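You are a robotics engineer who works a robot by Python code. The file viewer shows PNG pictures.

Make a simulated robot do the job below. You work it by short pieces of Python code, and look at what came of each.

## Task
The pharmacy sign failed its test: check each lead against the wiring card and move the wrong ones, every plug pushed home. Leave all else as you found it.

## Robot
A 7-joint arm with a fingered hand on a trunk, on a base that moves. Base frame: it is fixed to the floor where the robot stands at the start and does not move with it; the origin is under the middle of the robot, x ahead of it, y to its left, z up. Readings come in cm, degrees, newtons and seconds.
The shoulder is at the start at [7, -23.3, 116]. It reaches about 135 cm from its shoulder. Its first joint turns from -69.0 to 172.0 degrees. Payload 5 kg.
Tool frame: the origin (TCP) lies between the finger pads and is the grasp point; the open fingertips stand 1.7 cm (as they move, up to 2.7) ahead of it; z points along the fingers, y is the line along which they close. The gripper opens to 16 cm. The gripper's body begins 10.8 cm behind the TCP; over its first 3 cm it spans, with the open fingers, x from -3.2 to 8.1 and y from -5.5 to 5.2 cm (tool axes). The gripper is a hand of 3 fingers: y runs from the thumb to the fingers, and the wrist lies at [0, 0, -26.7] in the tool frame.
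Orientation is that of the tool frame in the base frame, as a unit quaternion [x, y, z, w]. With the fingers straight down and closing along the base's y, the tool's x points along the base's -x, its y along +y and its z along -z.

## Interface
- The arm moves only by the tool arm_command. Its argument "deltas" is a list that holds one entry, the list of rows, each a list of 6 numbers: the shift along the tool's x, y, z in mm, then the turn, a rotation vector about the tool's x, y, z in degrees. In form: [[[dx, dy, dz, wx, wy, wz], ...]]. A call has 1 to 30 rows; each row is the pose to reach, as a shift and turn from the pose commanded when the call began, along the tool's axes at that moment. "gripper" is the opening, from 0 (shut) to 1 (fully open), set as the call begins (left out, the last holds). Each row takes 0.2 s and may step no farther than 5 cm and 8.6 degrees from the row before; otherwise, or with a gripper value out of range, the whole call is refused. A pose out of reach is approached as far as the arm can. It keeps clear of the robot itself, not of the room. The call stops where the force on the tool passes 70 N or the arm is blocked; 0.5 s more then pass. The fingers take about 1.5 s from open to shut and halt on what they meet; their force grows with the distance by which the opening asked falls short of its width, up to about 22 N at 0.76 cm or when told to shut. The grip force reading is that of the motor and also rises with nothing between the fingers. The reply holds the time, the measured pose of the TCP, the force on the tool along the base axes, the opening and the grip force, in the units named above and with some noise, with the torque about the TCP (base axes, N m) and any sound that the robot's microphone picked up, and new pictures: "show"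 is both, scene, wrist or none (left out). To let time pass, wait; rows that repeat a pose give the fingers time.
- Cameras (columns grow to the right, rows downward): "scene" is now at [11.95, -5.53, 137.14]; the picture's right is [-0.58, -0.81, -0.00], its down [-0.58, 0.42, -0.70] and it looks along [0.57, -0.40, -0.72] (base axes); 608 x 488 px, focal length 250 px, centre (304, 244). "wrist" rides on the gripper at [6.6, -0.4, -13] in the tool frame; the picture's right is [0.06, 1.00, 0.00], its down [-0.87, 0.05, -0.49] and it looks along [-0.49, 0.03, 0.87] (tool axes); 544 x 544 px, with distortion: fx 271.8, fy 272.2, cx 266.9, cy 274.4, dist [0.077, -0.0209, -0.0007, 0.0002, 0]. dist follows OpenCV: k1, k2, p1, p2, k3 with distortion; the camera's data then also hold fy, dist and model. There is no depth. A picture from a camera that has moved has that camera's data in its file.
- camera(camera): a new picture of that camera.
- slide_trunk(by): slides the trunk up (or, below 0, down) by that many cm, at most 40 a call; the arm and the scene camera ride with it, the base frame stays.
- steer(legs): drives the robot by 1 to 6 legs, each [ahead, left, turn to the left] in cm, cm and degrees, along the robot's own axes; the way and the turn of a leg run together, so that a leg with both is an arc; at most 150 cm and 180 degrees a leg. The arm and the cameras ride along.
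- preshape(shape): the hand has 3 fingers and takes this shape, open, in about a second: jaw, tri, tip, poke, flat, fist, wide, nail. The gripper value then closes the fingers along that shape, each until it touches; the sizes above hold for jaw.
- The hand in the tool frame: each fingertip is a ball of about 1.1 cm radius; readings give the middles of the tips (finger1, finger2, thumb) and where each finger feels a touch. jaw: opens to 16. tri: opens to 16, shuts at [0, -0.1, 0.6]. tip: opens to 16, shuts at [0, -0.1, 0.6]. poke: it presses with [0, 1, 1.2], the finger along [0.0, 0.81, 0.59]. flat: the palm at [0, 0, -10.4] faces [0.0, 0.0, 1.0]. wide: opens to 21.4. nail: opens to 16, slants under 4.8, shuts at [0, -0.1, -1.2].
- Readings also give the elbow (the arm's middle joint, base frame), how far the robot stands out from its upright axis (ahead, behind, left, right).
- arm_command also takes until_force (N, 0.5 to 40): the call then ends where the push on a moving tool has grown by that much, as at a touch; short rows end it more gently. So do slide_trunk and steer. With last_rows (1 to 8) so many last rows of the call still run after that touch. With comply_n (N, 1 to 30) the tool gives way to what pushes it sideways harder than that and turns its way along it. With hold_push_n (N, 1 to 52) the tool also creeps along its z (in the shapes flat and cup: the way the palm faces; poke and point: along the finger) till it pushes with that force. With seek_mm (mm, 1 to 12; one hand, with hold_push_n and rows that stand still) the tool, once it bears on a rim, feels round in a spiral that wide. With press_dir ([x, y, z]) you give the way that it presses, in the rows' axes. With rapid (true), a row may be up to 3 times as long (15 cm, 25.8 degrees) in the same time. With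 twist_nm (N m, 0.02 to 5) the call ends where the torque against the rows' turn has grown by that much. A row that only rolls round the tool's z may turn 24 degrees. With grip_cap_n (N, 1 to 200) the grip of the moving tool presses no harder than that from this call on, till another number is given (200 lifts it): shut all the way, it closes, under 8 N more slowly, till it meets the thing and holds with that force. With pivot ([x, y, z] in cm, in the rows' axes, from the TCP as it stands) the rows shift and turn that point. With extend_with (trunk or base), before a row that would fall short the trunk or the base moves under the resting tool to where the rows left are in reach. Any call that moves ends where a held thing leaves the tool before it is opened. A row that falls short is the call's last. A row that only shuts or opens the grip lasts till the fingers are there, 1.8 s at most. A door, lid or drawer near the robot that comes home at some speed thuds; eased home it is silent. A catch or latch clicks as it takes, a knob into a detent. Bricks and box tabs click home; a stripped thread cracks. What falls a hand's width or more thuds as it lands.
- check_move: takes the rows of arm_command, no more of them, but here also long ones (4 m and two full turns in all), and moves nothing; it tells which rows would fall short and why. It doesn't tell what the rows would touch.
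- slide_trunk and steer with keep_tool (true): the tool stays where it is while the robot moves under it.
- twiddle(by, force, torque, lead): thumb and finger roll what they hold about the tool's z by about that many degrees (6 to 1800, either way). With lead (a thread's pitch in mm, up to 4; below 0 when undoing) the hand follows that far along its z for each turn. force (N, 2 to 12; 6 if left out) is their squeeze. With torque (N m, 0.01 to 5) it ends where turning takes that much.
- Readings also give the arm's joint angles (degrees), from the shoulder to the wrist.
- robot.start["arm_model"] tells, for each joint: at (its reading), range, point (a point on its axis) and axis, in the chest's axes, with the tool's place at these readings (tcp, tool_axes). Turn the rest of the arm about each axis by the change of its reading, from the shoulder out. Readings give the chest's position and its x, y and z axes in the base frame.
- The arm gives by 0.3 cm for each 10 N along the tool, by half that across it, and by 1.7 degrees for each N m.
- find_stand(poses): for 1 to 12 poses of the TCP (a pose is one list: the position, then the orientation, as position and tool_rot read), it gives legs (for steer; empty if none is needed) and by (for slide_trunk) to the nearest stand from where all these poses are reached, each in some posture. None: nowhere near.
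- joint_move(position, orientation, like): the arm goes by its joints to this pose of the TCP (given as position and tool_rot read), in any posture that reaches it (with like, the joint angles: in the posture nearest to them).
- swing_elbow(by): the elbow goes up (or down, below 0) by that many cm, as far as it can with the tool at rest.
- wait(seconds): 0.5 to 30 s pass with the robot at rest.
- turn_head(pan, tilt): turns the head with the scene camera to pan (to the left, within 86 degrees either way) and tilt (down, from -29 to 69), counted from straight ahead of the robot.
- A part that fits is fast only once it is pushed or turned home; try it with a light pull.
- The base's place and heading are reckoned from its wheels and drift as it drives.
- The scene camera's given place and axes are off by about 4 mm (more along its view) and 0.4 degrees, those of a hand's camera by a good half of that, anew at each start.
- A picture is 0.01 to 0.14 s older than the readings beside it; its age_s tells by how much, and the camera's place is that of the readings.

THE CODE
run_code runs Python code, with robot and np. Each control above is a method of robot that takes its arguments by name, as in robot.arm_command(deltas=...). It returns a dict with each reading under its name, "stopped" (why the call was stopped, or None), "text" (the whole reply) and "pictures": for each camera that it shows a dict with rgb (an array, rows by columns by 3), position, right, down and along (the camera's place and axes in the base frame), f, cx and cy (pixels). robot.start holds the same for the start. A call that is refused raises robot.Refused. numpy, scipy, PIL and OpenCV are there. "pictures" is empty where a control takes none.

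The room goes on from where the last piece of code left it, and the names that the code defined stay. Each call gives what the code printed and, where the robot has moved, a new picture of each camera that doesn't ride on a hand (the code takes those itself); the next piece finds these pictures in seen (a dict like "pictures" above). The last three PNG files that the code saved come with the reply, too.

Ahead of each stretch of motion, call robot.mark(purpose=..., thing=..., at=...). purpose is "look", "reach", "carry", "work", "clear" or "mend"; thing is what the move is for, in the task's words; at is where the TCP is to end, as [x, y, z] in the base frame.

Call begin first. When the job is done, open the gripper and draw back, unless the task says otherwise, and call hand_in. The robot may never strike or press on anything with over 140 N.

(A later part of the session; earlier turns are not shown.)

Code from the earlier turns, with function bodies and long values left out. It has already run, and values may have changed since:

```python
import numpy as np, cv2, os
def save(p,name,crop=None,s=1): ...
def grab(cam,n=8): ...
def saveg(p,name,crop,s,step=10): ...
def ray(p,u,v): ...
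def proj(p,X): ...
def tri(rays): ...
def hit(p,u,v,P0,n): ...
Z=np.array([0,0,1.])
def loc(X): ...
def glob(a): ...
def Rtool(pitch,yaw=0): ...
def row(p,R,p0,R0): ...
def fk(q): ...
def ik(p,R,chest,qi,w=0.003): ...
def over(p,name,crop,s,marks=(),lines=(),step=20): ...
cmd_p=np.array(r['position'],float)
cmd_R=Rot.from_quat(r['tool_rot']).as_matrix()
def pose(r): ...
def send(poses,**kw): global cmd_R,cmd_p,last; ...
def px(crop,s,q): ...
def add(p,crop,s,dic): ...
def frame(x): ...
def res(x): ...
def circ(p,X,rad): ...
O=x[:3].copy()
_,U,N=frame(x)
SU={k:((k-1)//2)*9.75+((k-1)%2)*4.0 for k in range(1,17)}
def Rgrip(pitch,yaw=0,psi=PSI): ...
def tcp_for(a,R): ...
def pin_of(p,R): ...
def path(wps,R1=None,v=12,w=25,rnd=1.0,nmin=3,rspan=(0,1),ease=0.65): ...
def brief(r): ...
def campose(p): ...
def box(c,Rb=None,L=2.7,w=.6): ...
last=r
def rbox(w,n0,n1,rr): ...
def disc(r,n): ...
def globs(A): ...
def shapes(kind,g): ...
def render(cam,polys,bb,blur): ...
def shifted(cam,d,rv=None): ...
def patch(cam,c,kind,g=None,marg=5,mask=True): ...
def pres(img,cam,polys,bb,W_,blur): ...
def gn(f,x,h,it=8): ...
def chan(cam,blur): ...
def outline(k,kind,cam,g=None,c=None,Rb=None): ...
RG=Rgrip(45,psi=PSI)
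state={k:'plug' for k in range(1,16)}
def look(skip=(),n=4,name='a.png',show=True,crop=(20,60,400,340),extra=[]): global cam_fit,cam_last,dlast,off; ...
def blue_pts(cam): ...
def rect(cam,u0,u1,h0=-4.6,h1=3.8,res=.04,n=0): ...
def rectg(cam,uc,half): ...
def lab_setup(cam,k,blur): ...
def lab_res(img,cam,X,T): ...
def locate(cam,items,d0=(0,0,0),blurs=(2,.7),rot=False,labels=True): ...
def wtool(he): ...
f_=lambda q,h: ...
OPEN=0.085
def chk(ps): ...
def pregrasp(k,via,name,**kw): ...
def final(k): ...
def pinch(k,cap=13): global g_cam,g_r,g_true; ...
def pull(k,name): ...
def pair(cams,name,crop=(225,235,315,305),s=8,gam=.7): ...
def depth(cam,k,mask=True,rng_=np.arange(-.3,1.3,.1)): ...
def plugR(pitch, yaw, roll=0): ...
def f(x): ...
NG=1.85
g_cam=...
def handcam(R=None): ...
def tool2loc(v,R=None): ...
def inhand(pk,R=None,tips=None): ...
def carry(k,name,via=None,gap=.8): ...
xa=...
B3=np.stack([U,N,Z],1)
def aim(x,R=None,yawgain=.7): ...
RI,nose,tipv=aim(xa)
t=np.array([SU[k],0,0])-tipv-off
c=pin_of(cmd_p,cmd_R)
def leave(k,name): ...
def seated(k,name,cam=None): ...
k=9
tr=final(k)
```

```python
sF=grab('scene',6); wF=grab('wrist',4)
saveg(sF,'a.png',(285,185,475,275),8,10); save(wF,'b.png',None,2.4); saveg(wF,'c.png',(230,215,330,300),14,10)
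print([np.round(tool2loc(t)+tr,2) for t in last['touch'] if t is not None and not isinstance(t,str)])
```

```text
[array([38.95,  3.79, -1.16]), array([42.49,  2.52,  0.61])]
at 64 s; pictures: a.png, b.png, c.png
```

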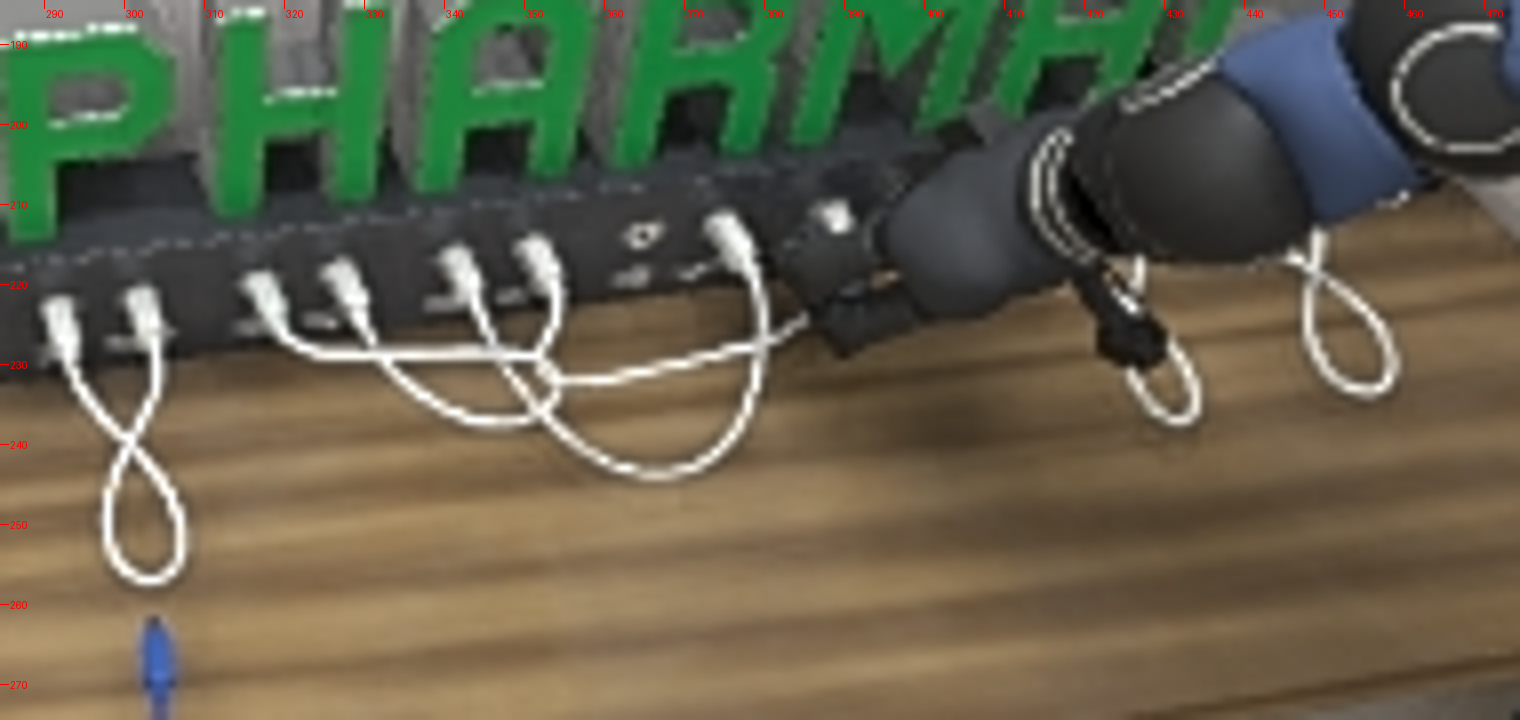

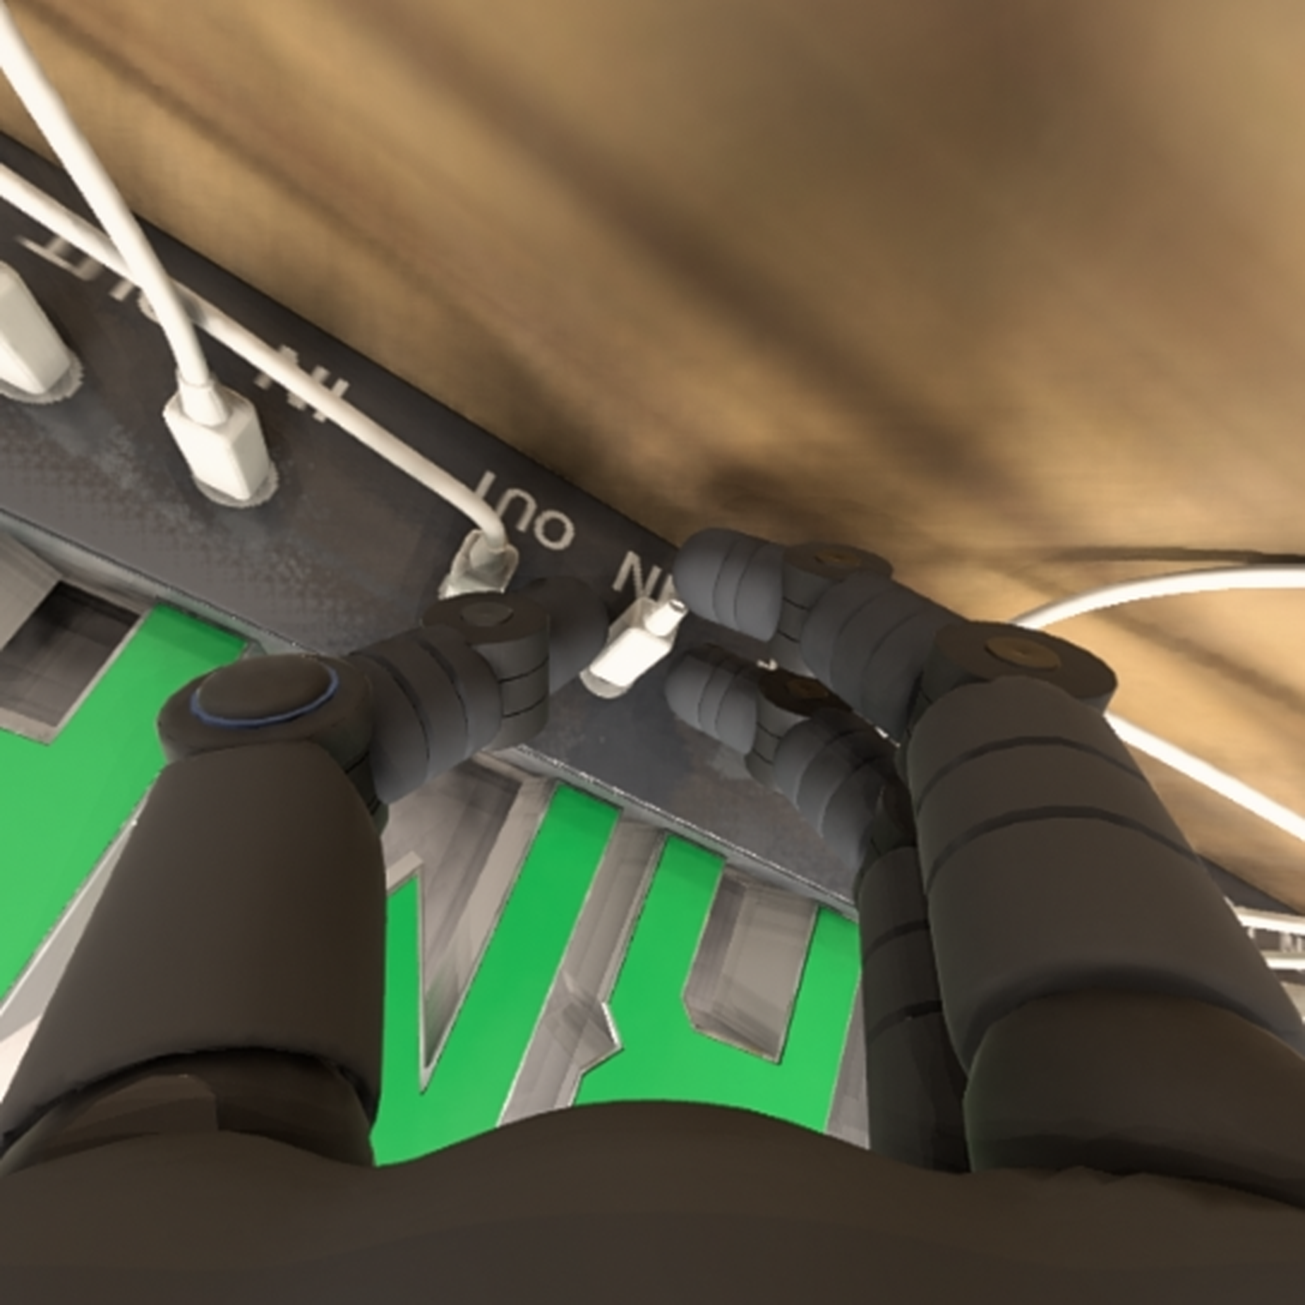

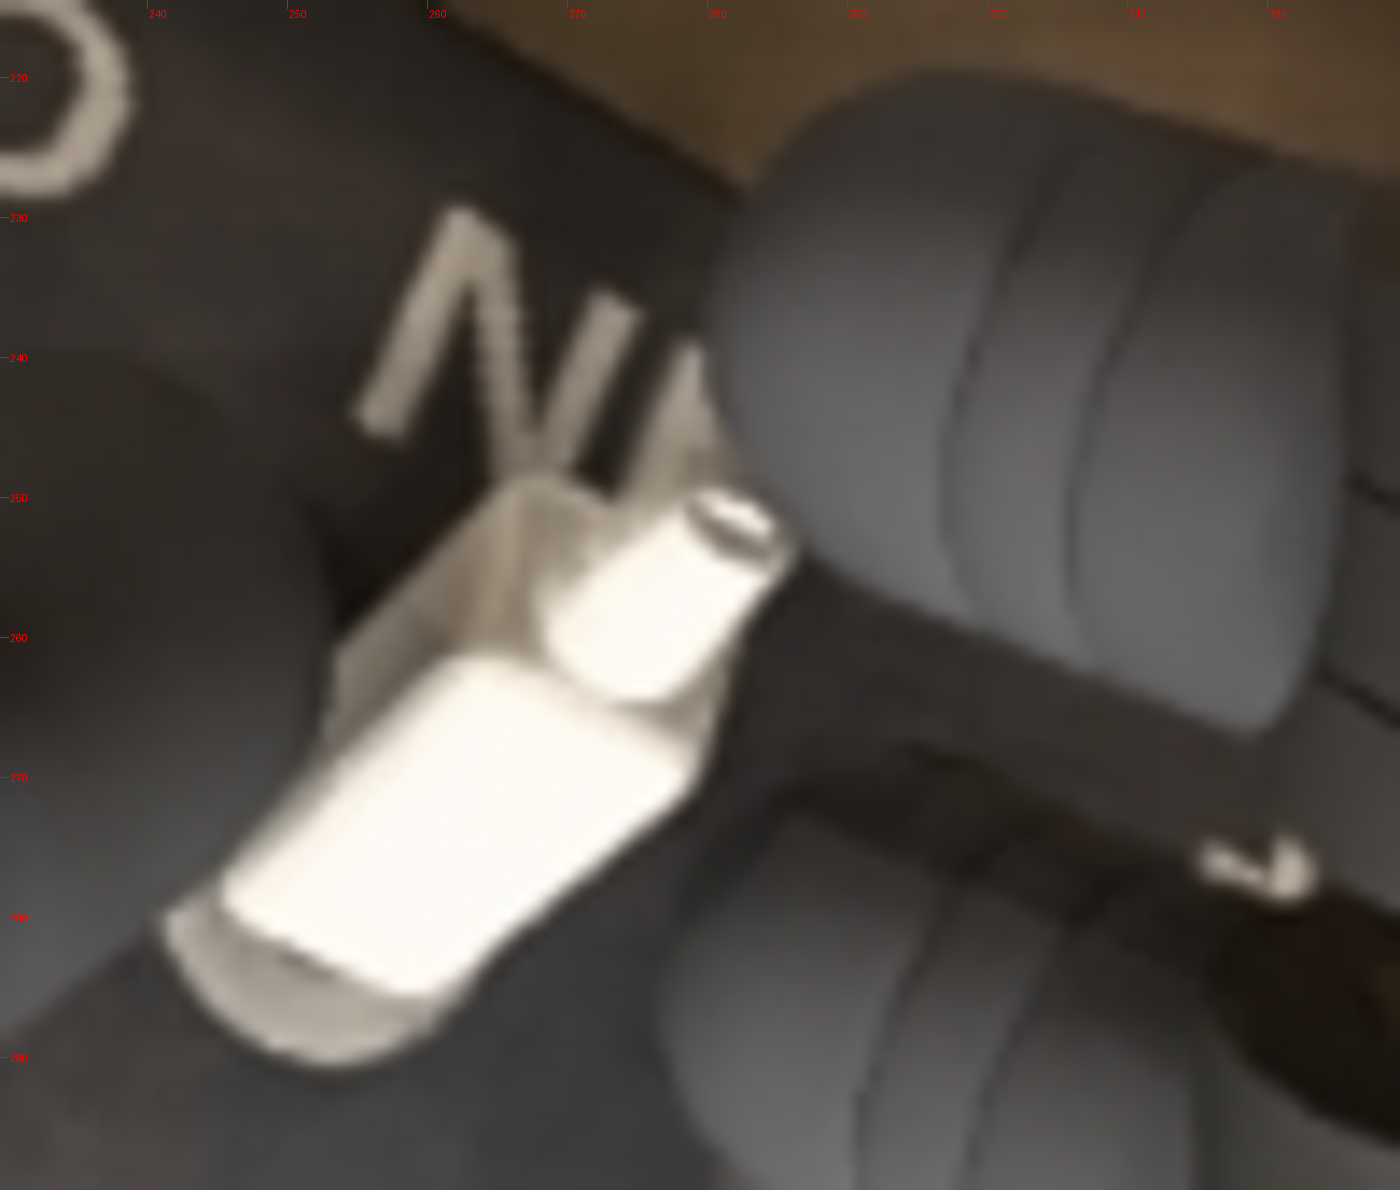

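```python
robot.mark(purpose='mend',thing='white plug in M IN, free the finger from its boot',at=list(map(float,tcp_for([SU[9],3,0],RG))))
c=pin_of(cmd_p,cmd_R)
r=send(path([c+[-.25,1.3,.05]],RG,v=3))
tr=look(skip=(7,8,9,10),show=False); seated(9,'a.png'); save(cam_last,'b.png',None,2)
```

```text
t 64.7 pin [38.92  3.08  0.09] cmd [39.07  3.05  0.02] dR [0.18 0.23 0.12] F [-1.33  1.17  2.  ] open 1.26 grip 0.0 elbow [60. 50. 59.] stop None
     fingertips: [[1.51, 1.59, 0.77], [-1.54, 1.74, 0.58], [0.06, -1.85, 0.54]]
     joint angles: [20.7, 112.0, -67.6, 123.4, -2.4, -30.0, -1.0]
vis pin [38.89  3.07  0.08] off [-0.18  0.02  0.06] d [-0.12  0.3  -0.07] rms 0.61 n (1, 4)
at 65 s; pictures: scene, a.png, b.png
```

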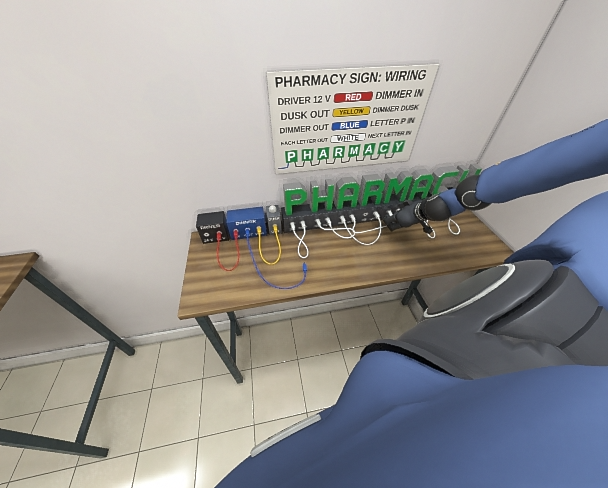

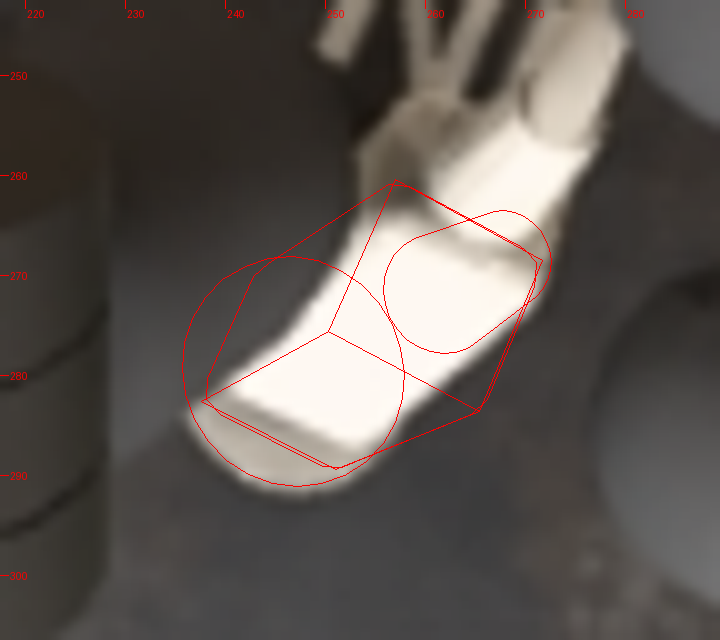

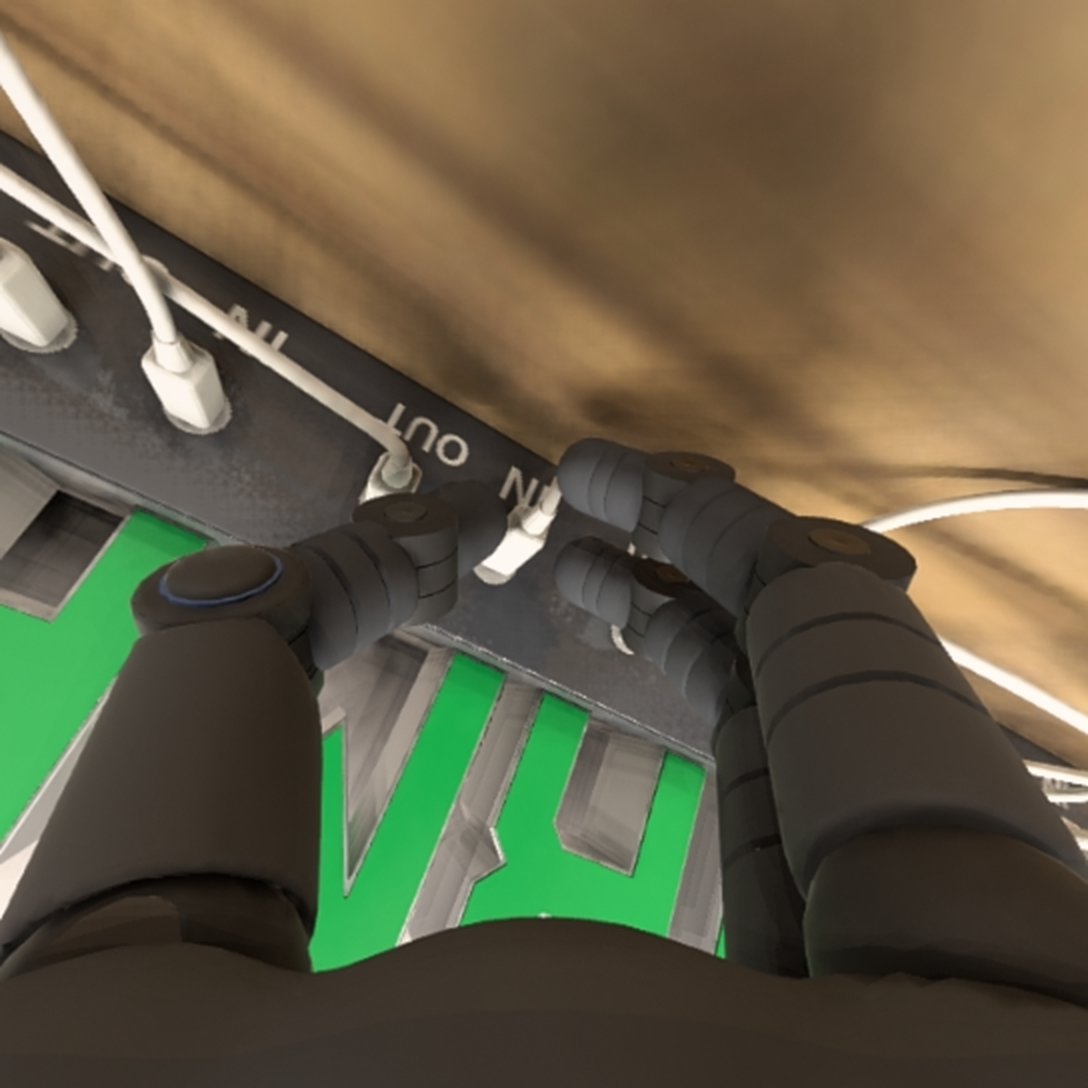

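```python
c=pin_of(cmd_p,cmd_R)
r=send(path([c+[-.1,1.6,.3],c+[-.1,3.6,1.6]],RG,v=5,rnd=.4))
tr=look(skip=(7,8,9),show=False); cA=cam_fit; seated(9,'a.png'); saveg(cam_last,'b.png',(0,60,544,400),2.8,20)
sF=grab('scene',6); saveg(sF,'c.png',(285,185,475,275),8,10)
```

```text
t 66.9 pin [38.99  6.69  1.63] cmd [38.97  6.65  1.62] dR [0.16 0.19 0.12] F [ 0.4   0.15 -0.1 ] open 1.4 grip 0.0 elbow [59. 52. 61.] stop None
     fingertips: [[1.51, 1.71, 0.59], [-1.54, 1.74, 0.58], [0.06, -1.85, 0.54]]
     joint angles: [20.8, 115.5, -70.5, 127.6, 1.2, -31.0, -1.9]
vis pin [38.8   6.6   1.58] off [-0.17 -0.04 -0.05] d [-0.01  0.08 -0.17] rms 0.54 n (3, 4)
at 67 s; pictures: scene, a.png, b.png, c.png
```

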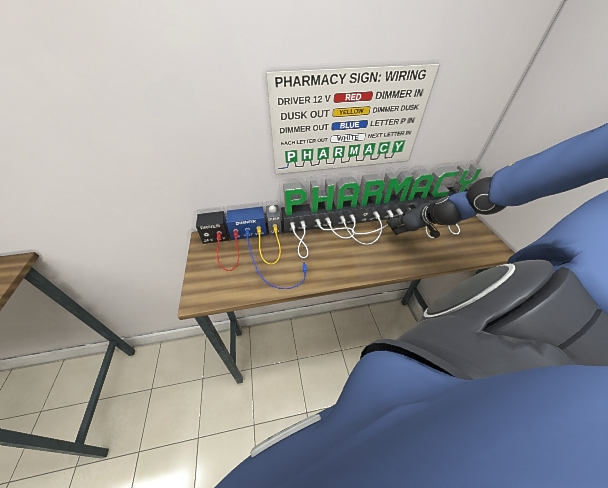

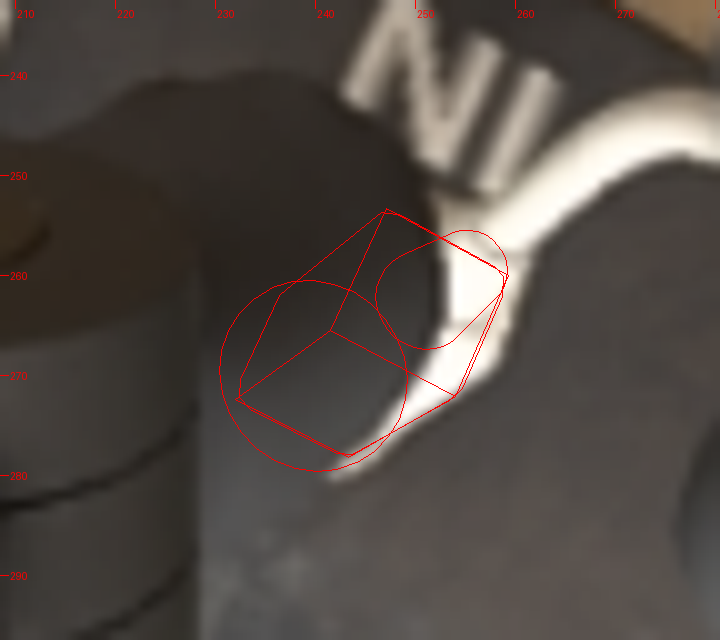

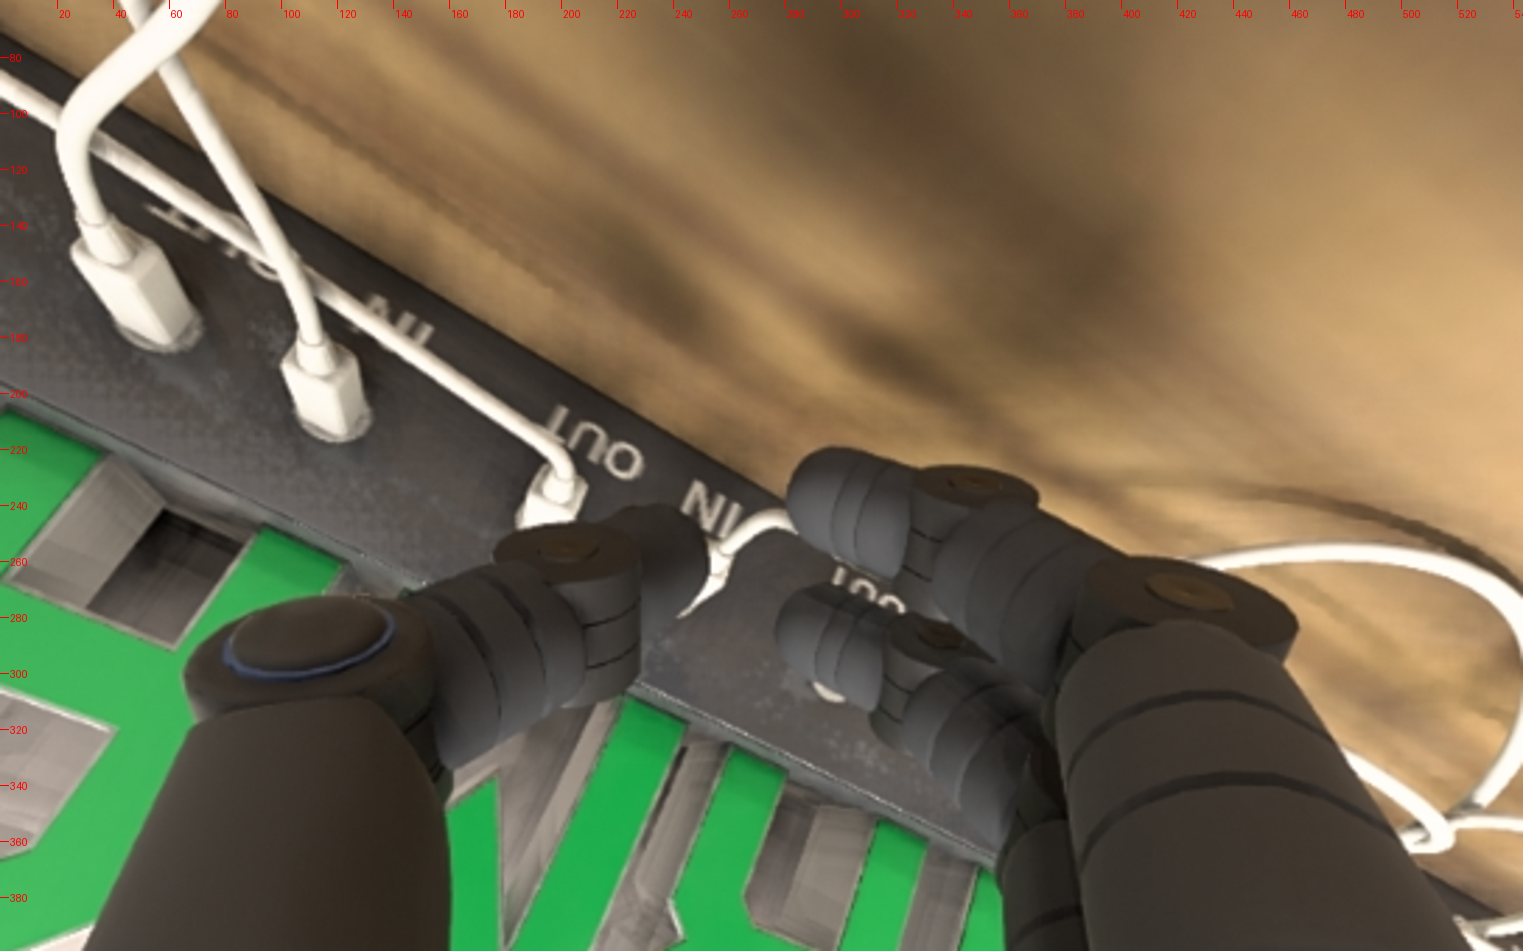

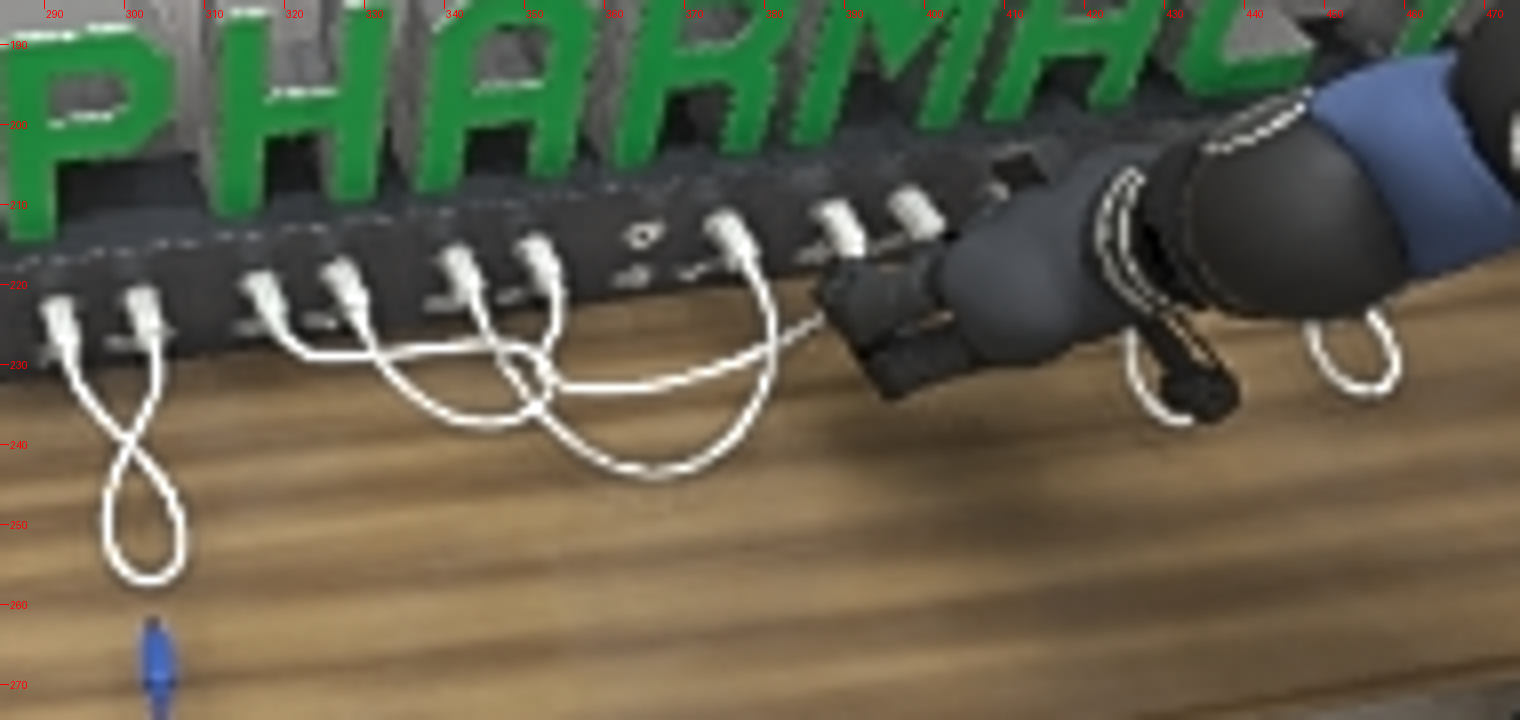

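```python
for q in [(257,257),(266,248.5),(276,245),(283,246.5)]:
    print(q,[np.round(loc(hit(cA,*q,O+n_*N,N)),2) for n_ in (4,5,6,7)])
# scene camera: take out its offset using plugs 6,8,9,10
sp={6:(351.3,217),8:(375,214),10:(398,211)}
e=np.mean([np.array(v)-proj(sF,glob([SU[k_],.8,0]))[0] for k_,v in sp.items()],0); print(e)
for q in [(387,224),(380,227.5),(370,231.5),(360,233)]:
    print(q,[np.round(loc(hit(sF,*(np.array(q)-e),O+h_*Z,Z)),1) for h_ in (-1,-2,-3)])
for q in [(482,329),(505,343)]:
    print(q,[np.round(loc(hit(cA,*q,O+h_*Z,Z)),1) for h_ in (-1,-2,-3)])
```

```text
(257, 257) [array([39.02,  4.  , -0.12]), array([39.24,  5.  ,  0.28]), array([39.46,  6.  ,  0.68]), array([39.68,  7.  ,  1.09])]
(266, 248.5) [array([38.68,  4.  , -1.01]), array([38.92,  5.  , -0.55]), array([39.16,  6.  , -0.1 ]), array([39.4 ,  7.  ,  0.36])]
(276, 245) [array([38.11,  4.  , -1.63]), array([38.39,  5.  , -1.14]), array([38.66,  6.  , -0.65]), array([38.93,  7.  , -0.15])]
(283, 246.5) [array([37.59,  4.  , -1.8 ]), array([37.89,  5.  , -1.3 ]), array([38.2,  6. , -0.8]), array([38.5,  7. , -0.3])]
[-1.98 -2.16]
(387, 224) [array([36.1,  6.2, -1. ]), array([36.8,  5.2, -2. ]), array([37.5,  4.2, -3. ])]
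(380, 227.5) [array([32.7,  7.6, -1. ]), array([33.4,  6.6, -2. ]), array([34. ,  5.6, -3. ])]
(370, 231.5) [array([28.2,  8.9, -1. ]), array([28.8,  8. , -2. ]), array([29.4,  7. , -3. ])]
(360, 233) [array([24.3,  9. , -1. ]), array([24.8,  8. , -2. ]), array([25.3,  7.1, -3. ])]
(482, 329) [array([25.1,  9.3, -1. ]), array([22.8,  7.8, -2. ]), array([20.5,  6.3, -3. ])]
(505, 343) [array([22.9,  9.3, -1. ]), array([20.4,  7.8, -2. ]), array([17.8,  6.3, -3. ])]
at 67 s; pictures: none, as the robot has not moved
```

```python
robot.mark(purpose='reach',thing='white plug in M IN',at=list(map(float,tcp_for([SU[9],NG,0],RG))))
r=send(path([np.array([38.9,5.3,.55])-off,np.array([38.95,4.3,-.35])-off,np.array([38.97,3.1,-.3])-off],RG,v=3,rnd=.3),until_force=5)
tr=look(skip=(7,8,9,10),show=False); seated(9,'a.png'); saveg(cam_last,'b.png',(150,160,450,360),4.5,20)
```

```text
t 69.1 pin [39.09  3.04 -0.49] cmd [39.14  3.14 -0.25] dR [0.16 0.19 0.12] F [-0.68  0.43 -0.1 ] open 1.4 grip 0.1 elbow [60. 50. 59.] stop None
     fingertips: [[1.51, 1.71, 0.59], [-1.54, 1.74, 0.58], [0.06, -1.85, 0.54]]
     joint angles: [20.6, 111.7, -67.9, 123.3, -1.8, -30.2, -1.4]
vis pin [39.01  3.11 -0.32] off [-0.13 -0.04 -0.07] d [ 0.03  0.27 -0.13] rms 0.62 n (1, 4)
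at 69 s; pictures: scene, a.png, b.png
```

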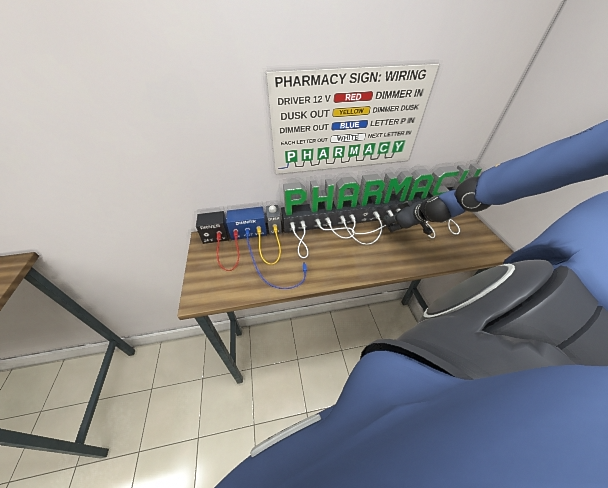

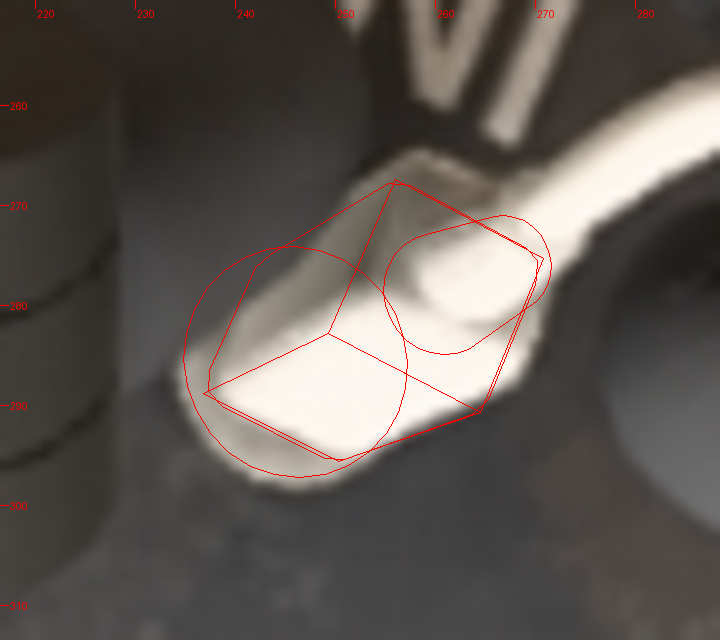

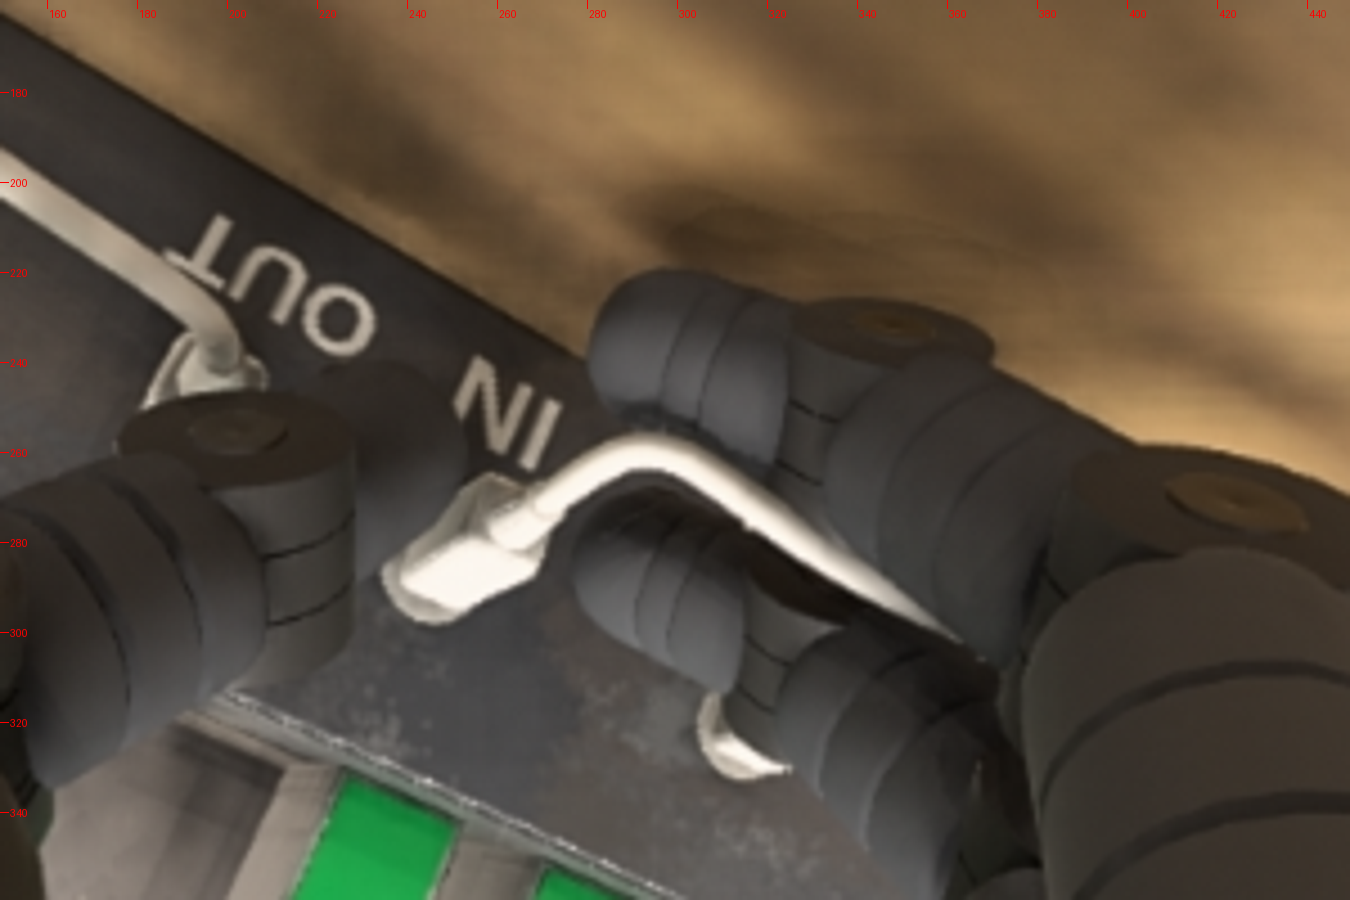

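```python
tgt=np.array([38.97,2.0,-.15])
r=send(path([tgt-off],RG,v=3),until_force=5)
tr=look(skip=(7,8,9,10),show=False,n=2)
def pinch(k):
    global g_true,g_cam,g_r
    r=send([(cmd_p,cmd_R)],gripper=0.0,grip_cap_n=200)
    g_cam=grab('wrist',1); g_r=r
if np.abs(tr-tgt).max()<.2:
    pinch(9); r=pull(9,'the white plug in M IN')
    wE=grab('wrist',2); pair([g_cam,wE],'a.png')
```

```text
t 70.1 pin [38.95  2.05 -0.1 ] cmd [39.1   2.04 -0.08] dR [0.16 0.19 0.12] F [-1.64  0.98  0.3 ] open 1.39 grip 0.0 elbow [60. 49. 58.] stop None
     fingertips: [[1.51, 1.71, 0.59], [-1.54, 1.74, 0.58], [0.06, -1.85, 0.54]]
     touch: [-, -, [0.8, -3.21, -0.24]]
     joint angles: [20.8, 111.1, -66.5, 122.3, -3.6, -29.8, -0.8]
vis pin [38.92  1.96 -0.09] off [-0.17 -0.07 -0.01] d [ 0.03  0.27 -0.06] rms 0.61 n (1, 4)
t 71.2 pin [38.96  2.04 -0.08] cmd [39.1   2.04 -0.08] dR [0.16 0.19 0.12] F [-1.02  1.14  0.5 ] open 0.22 grip 14.0 elbow [60. 49. 58.] stop None
     mean force: [-0.6, 0.78, 0.25]
     fingertips: [[1.51, 0.66, 0.71], [-1.57, 1.32, 0.54], [-0.07, -1.7, 0.49]]
     touch: [-, [-1.03, 0.39, 0.6], [-0.52, -0.71, 0.46]]
     joint angles: [20.8, 111.2, -66.5, 122.3, -3.5, -29.8, -0.8]
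t 72.5 pin [39.04  4.26 -0.1 ] cmd [39.1   4.44 -0.08] dR [0.03 0.36 0.17] F [ 0.63 -0.07  0.7 ] open 0.05 grip 21.3 elbow [60. 50. 60.] stop None
     fingertips: [[1.51, -0.1, 0.33], [-1.48, 1.12, 0.68], [0.02, -1.24, 0.42]]
     touch: [-, [-1.19, 0.54, 0.65], [-0.21, -0.48, 0.43]]
     joint angles: [20.5, 112.7, -69.0, 124.6, -0.3, -30.7, -1.8]
     heard: pop
at 73 s; pictures: scene, a.png
```

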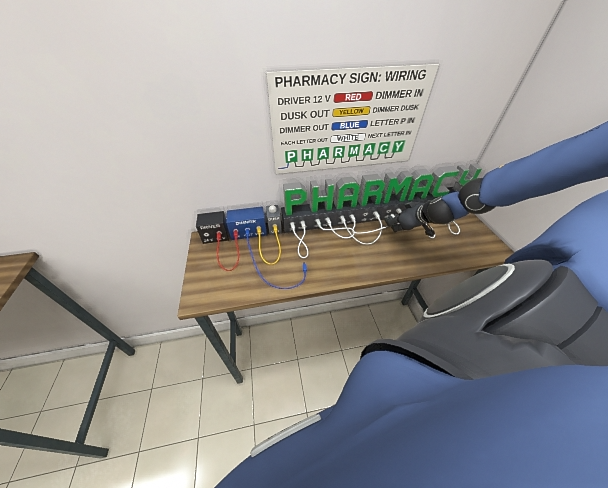

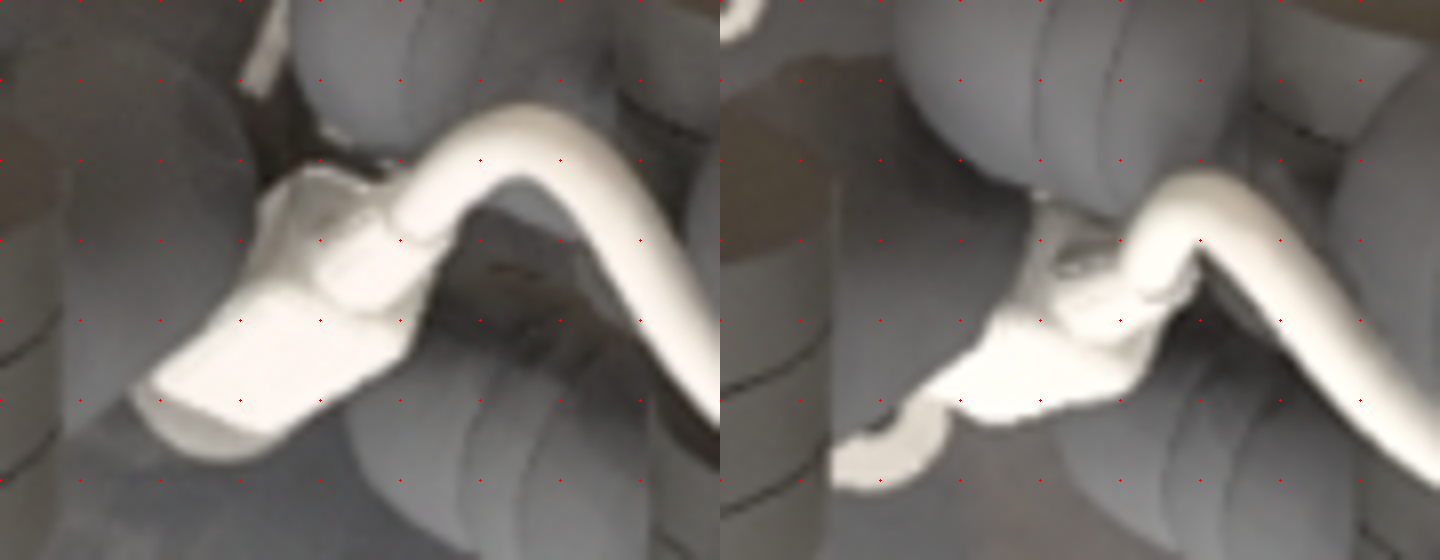

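```python
def pk(right=True,**kw): return {a:np.array([225+(b[0]-(720 if right else 0))/8-.5,235+b[1]/8-.5]) for a,b in kw.items()}
xa=inhand(pk(ftr=(1005,423),rtr=(1138,385),rtl=(1000,315),rbl=(1040,200),rb=(1095,300),re=(1160,268)),tips=last['fingertips'])
_,nose,tipv=aim(xa); nose=xa[:3].copy(); tipv=xa[:3]+plugR(*xa[3:])@[0,-1.15,0]
off_c=np.array([0,-.15,0])
k=7
tr=carry(7,'white plug from M IN, to R IN')
print('tip',tr+tipv-[SU[k],0,0])
pair([wE,cam_last],'a.png')
```

```text
nose [ 0.06 -1.54 -0.01] pitch,yaw,roll [ 2.93 -0.35  5.2 ] pin tip [ 0.07 -2.69 -0.07] rms 0.7768103163506879
tips in plug frame [array([ 0.98,  3.03, -1.43]), array([-1.38,  1.4 ,  0.09]), array([ 1.4 ,  1.73, -0.15])]
t 74.6 pin [29.05  3.63  0.1 ] cmd [29.18  3.64  0.07] dR [0.14 0.25 0.22] F [ 0.16  0.59 -0.1 ] open 0.05 grip 22.0 elbow [60. 47. 54.] stop None
     fingertips: [[1.51, -0.1, 0.33], [-1.49, 1.18, 0.74], [-0.02, -1.18, 0.39]]
     touch: [-, [-1.22, 0.46, 0.61], [-0.18, -0.47, 0.38]]
     joint angles: [20.0, 105.7, -58.5, 129.3, -13.8, -41.1, 4.3]
vis pin [29.13  3.49  0.1 ] off [-0.05 -0.14  0.03] d [ 0.08  0.2  -0.11] rms 0.48 n (2, 4)
tip [-0.05  0.81  0.03]
at 75 s; pictures: scene, a.png
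```

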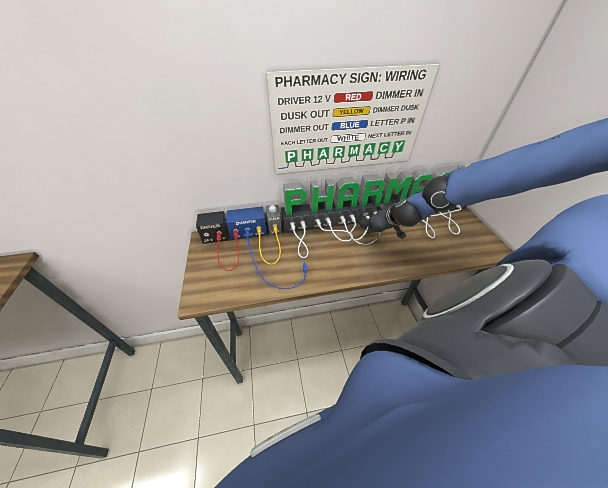

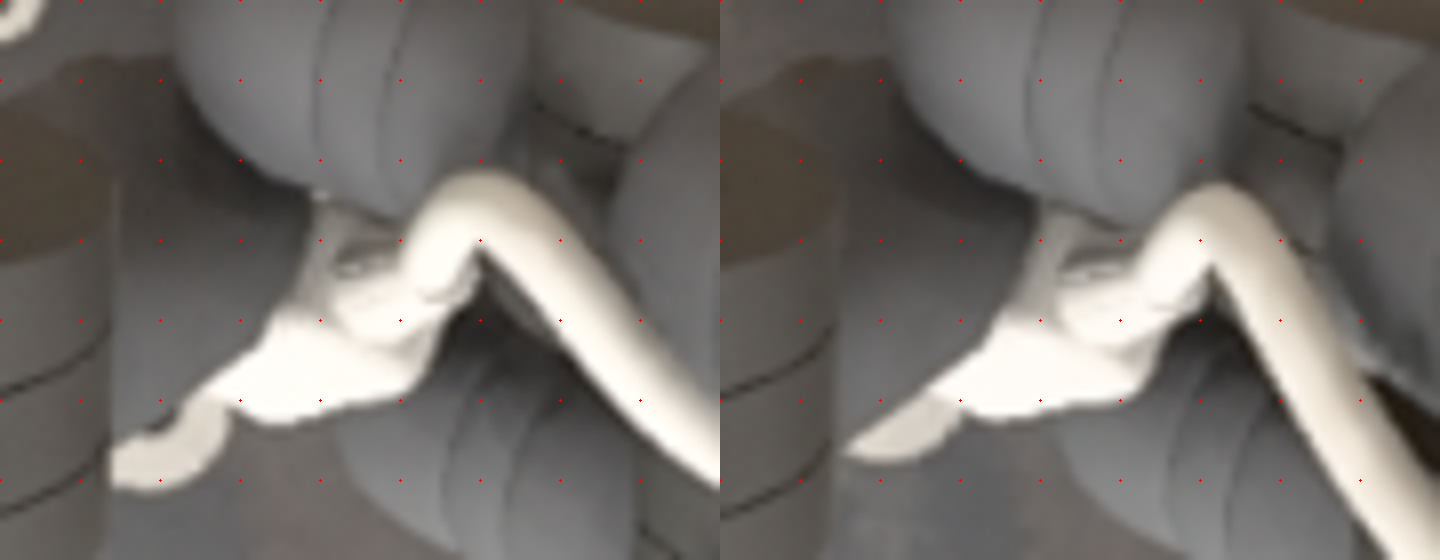

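```python
def insert(k,xa,name,over_=.4,f=16):
    global RI,nose,tipv
    RI,nose,tipv=aim(xa)
    robot.mark(purpose='work',thing=name,at=list(map(float,tcp_for(np.array([SU[k],0,0])-nose,RI))))
    t=np.array([SU[k],0,0])-tipv-off
    ps=path([t+[0,.35,0],t+[0,-1.15-over_,0]],RI,v=1.8,rnd=0,rspan=(0,.2),ease=0)
    ps.append((ps[-1][0]+.35*N,RI))
    r=send(ps,until_force=f,last_rows=1)
    tr=look(skip=(k,k-1,k-2,k+1),show=False,n=2); print('nose',tr+nose-[SU[k],0,0])
    return 'snap' in r['text']
xa=inhand(pk(ftr=(1007,421),rtr=(1142,390),rtl=(1003,318),rbl=(1043,203),rb=(1098,305),re=(1170,278)),tips=last['fingertips'])
ok=insert(7,xa,'push the white plug home in R IN'); print(ok); seated(7,'a.png')
```

```text
nose [ 0.03 -1.63 -0.06] pitch,yaw,roll [ 3.62 -1.22  5.18] pin tip [ 0.05 -2.78 -0.14] rms 0.8833537749800037
tips in plug frame [array([ 1.06,  3.1 , -1.42]), array([-1.39,  1.49,  0.07]), array([ 1.39,  1.82, -0.09])]
t 76.5 pin [29.2   1.74 -0.1 ] cmd [29.29  1.72 -0.07] dR [ 0.03  0.18 -0.01] F [1.58 4.34 2.1 ] open 0.14 grip 21.1 elbow [60. 47. 53.] stop None
     fingertips: [[1.51, -0.1, 0.33], [-1.56, 1.15, 0.6], [0.04, -1.2, 0.39]]
     touch: [-, [-1.18, 0.53, 0.59], [-0.27, -0.39, 0.38]]
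     joint angles: [19.8, 104.6, -60.6, 127.8, -6.1, -42.4, -1.6]
     heard: snap
vis pin [29.23  1.69  0.02] off [-0.06 -0.03  0.09] d [ 0.14  0.16 -0.1 ] rms 0.52 n (1, 4)
nose [-0.01  0.06  0.06]
True
at 77 s; pictures: scene, a.png
```

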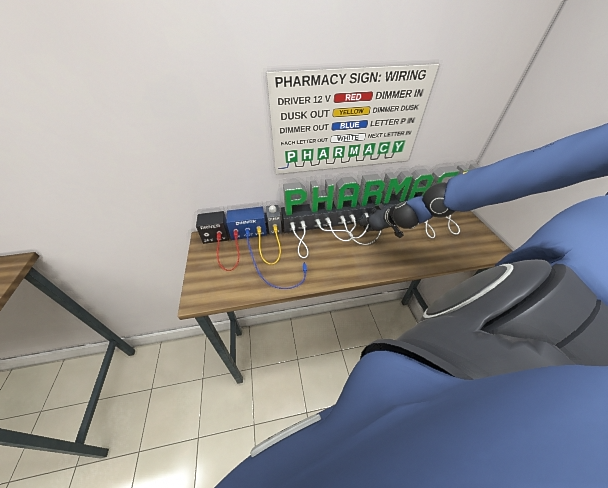

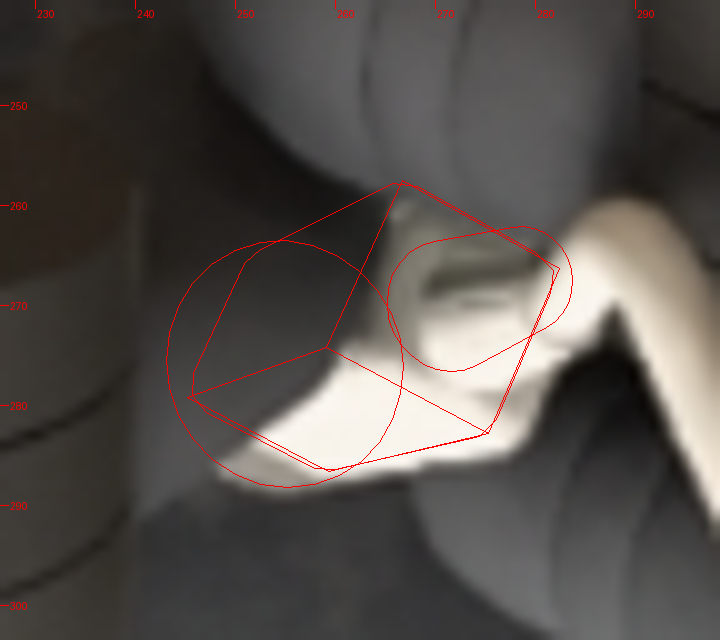

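```python
state[7]='plug'
def leave(k,name,out=((0,1.4,.1),(-.1,3.4,1.5))):
    robot.mark(purpose='clear',thing=name,at=list(map(float,tcp_for([SU[k],5.2,1.5],RG))))
    c=pin_of(cmd_p,cmd_R)
    send([(cmd_p,cmd_R)]+path([c+o for o in out],RG,v=5,rnd=.4),gripper=OPEN)
    return look(skip=(k-1,k-2),show=False,n=3)
leave(7,'white plug in R IN'); seated(7,'a.png')
robot.mark(purpose='reach',thing='white plug in Y IN',at=list(map(float,tcp_for([SU[15],NG,0],RG))))
r=send(chk(path([[SU[7]+1,8,4.8],[58,8.5,5.2],[66,7.5,4.2]],RG,v=15,rnd=1.2)))
tr=look(skip=(13,14,15),show=False); cA=cam_fit
over(cam_fit,'b.png',(0,0,544,420),2.8,[],outline(16,'empty',cA)+outline(15,'plug',cA)+[(glob([uw,-8,-4.1]),glob([uw,14,-4.1])) for uw in (76,78,80)],20)
sF=grab('scene',6); saveg(sF,'c.png',(285,185,475,275),8,10)
```

```text
t 79.5 pin [29.11  5.1   1.44] cmd [29.19  5.12  1.43] dR [ 0.24  0.05 -0.07] F [ 0.75  0.42 -0.7 ] open 1.37 grip 0.0 elbow [60. 47. 56.] stop None
     fingertips: [[1.53, 1.77, 0.6], [-1.5, 1.8, 0.64], [0.08, -1.89, 0.53]]
     joint angles: [20.0, 107.8, -58.9, 131.5, -13.3, -41.8, 5.5]
vis pin [29.05  4.95  1.44] off [-0.14 -0.17  0.01] d [ 0.1   0.21 -0.18] rms 0.55 n (4, 4)
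t 82.6 pin [66.01  7.49  4.11] cmd [66.   7.5  4.2] dR [ 0.35  0.05 -0.03] F [ 0.6   1.05 -0.6 ] open 1.37 grip 0.0 elbow [59. 56. 66.] stop None
     fingertips: [[1.53, 1.77, 0.6], [-1.5, 1.8, 0.64], [0.08, -1.89, 0.53]]
     joint angles: [24.0, 121.8, -88.1, 105.0, 15.6, -1.5, -4.3]
vis pin [65.82  7.59  4.05] off [-0.18  0.09 -0.15] d [-0.08  0.4  -0.28] rms 0.41 n (1, 2)
at 83 s; pictures: scene, a.png, b.png, c.png
```

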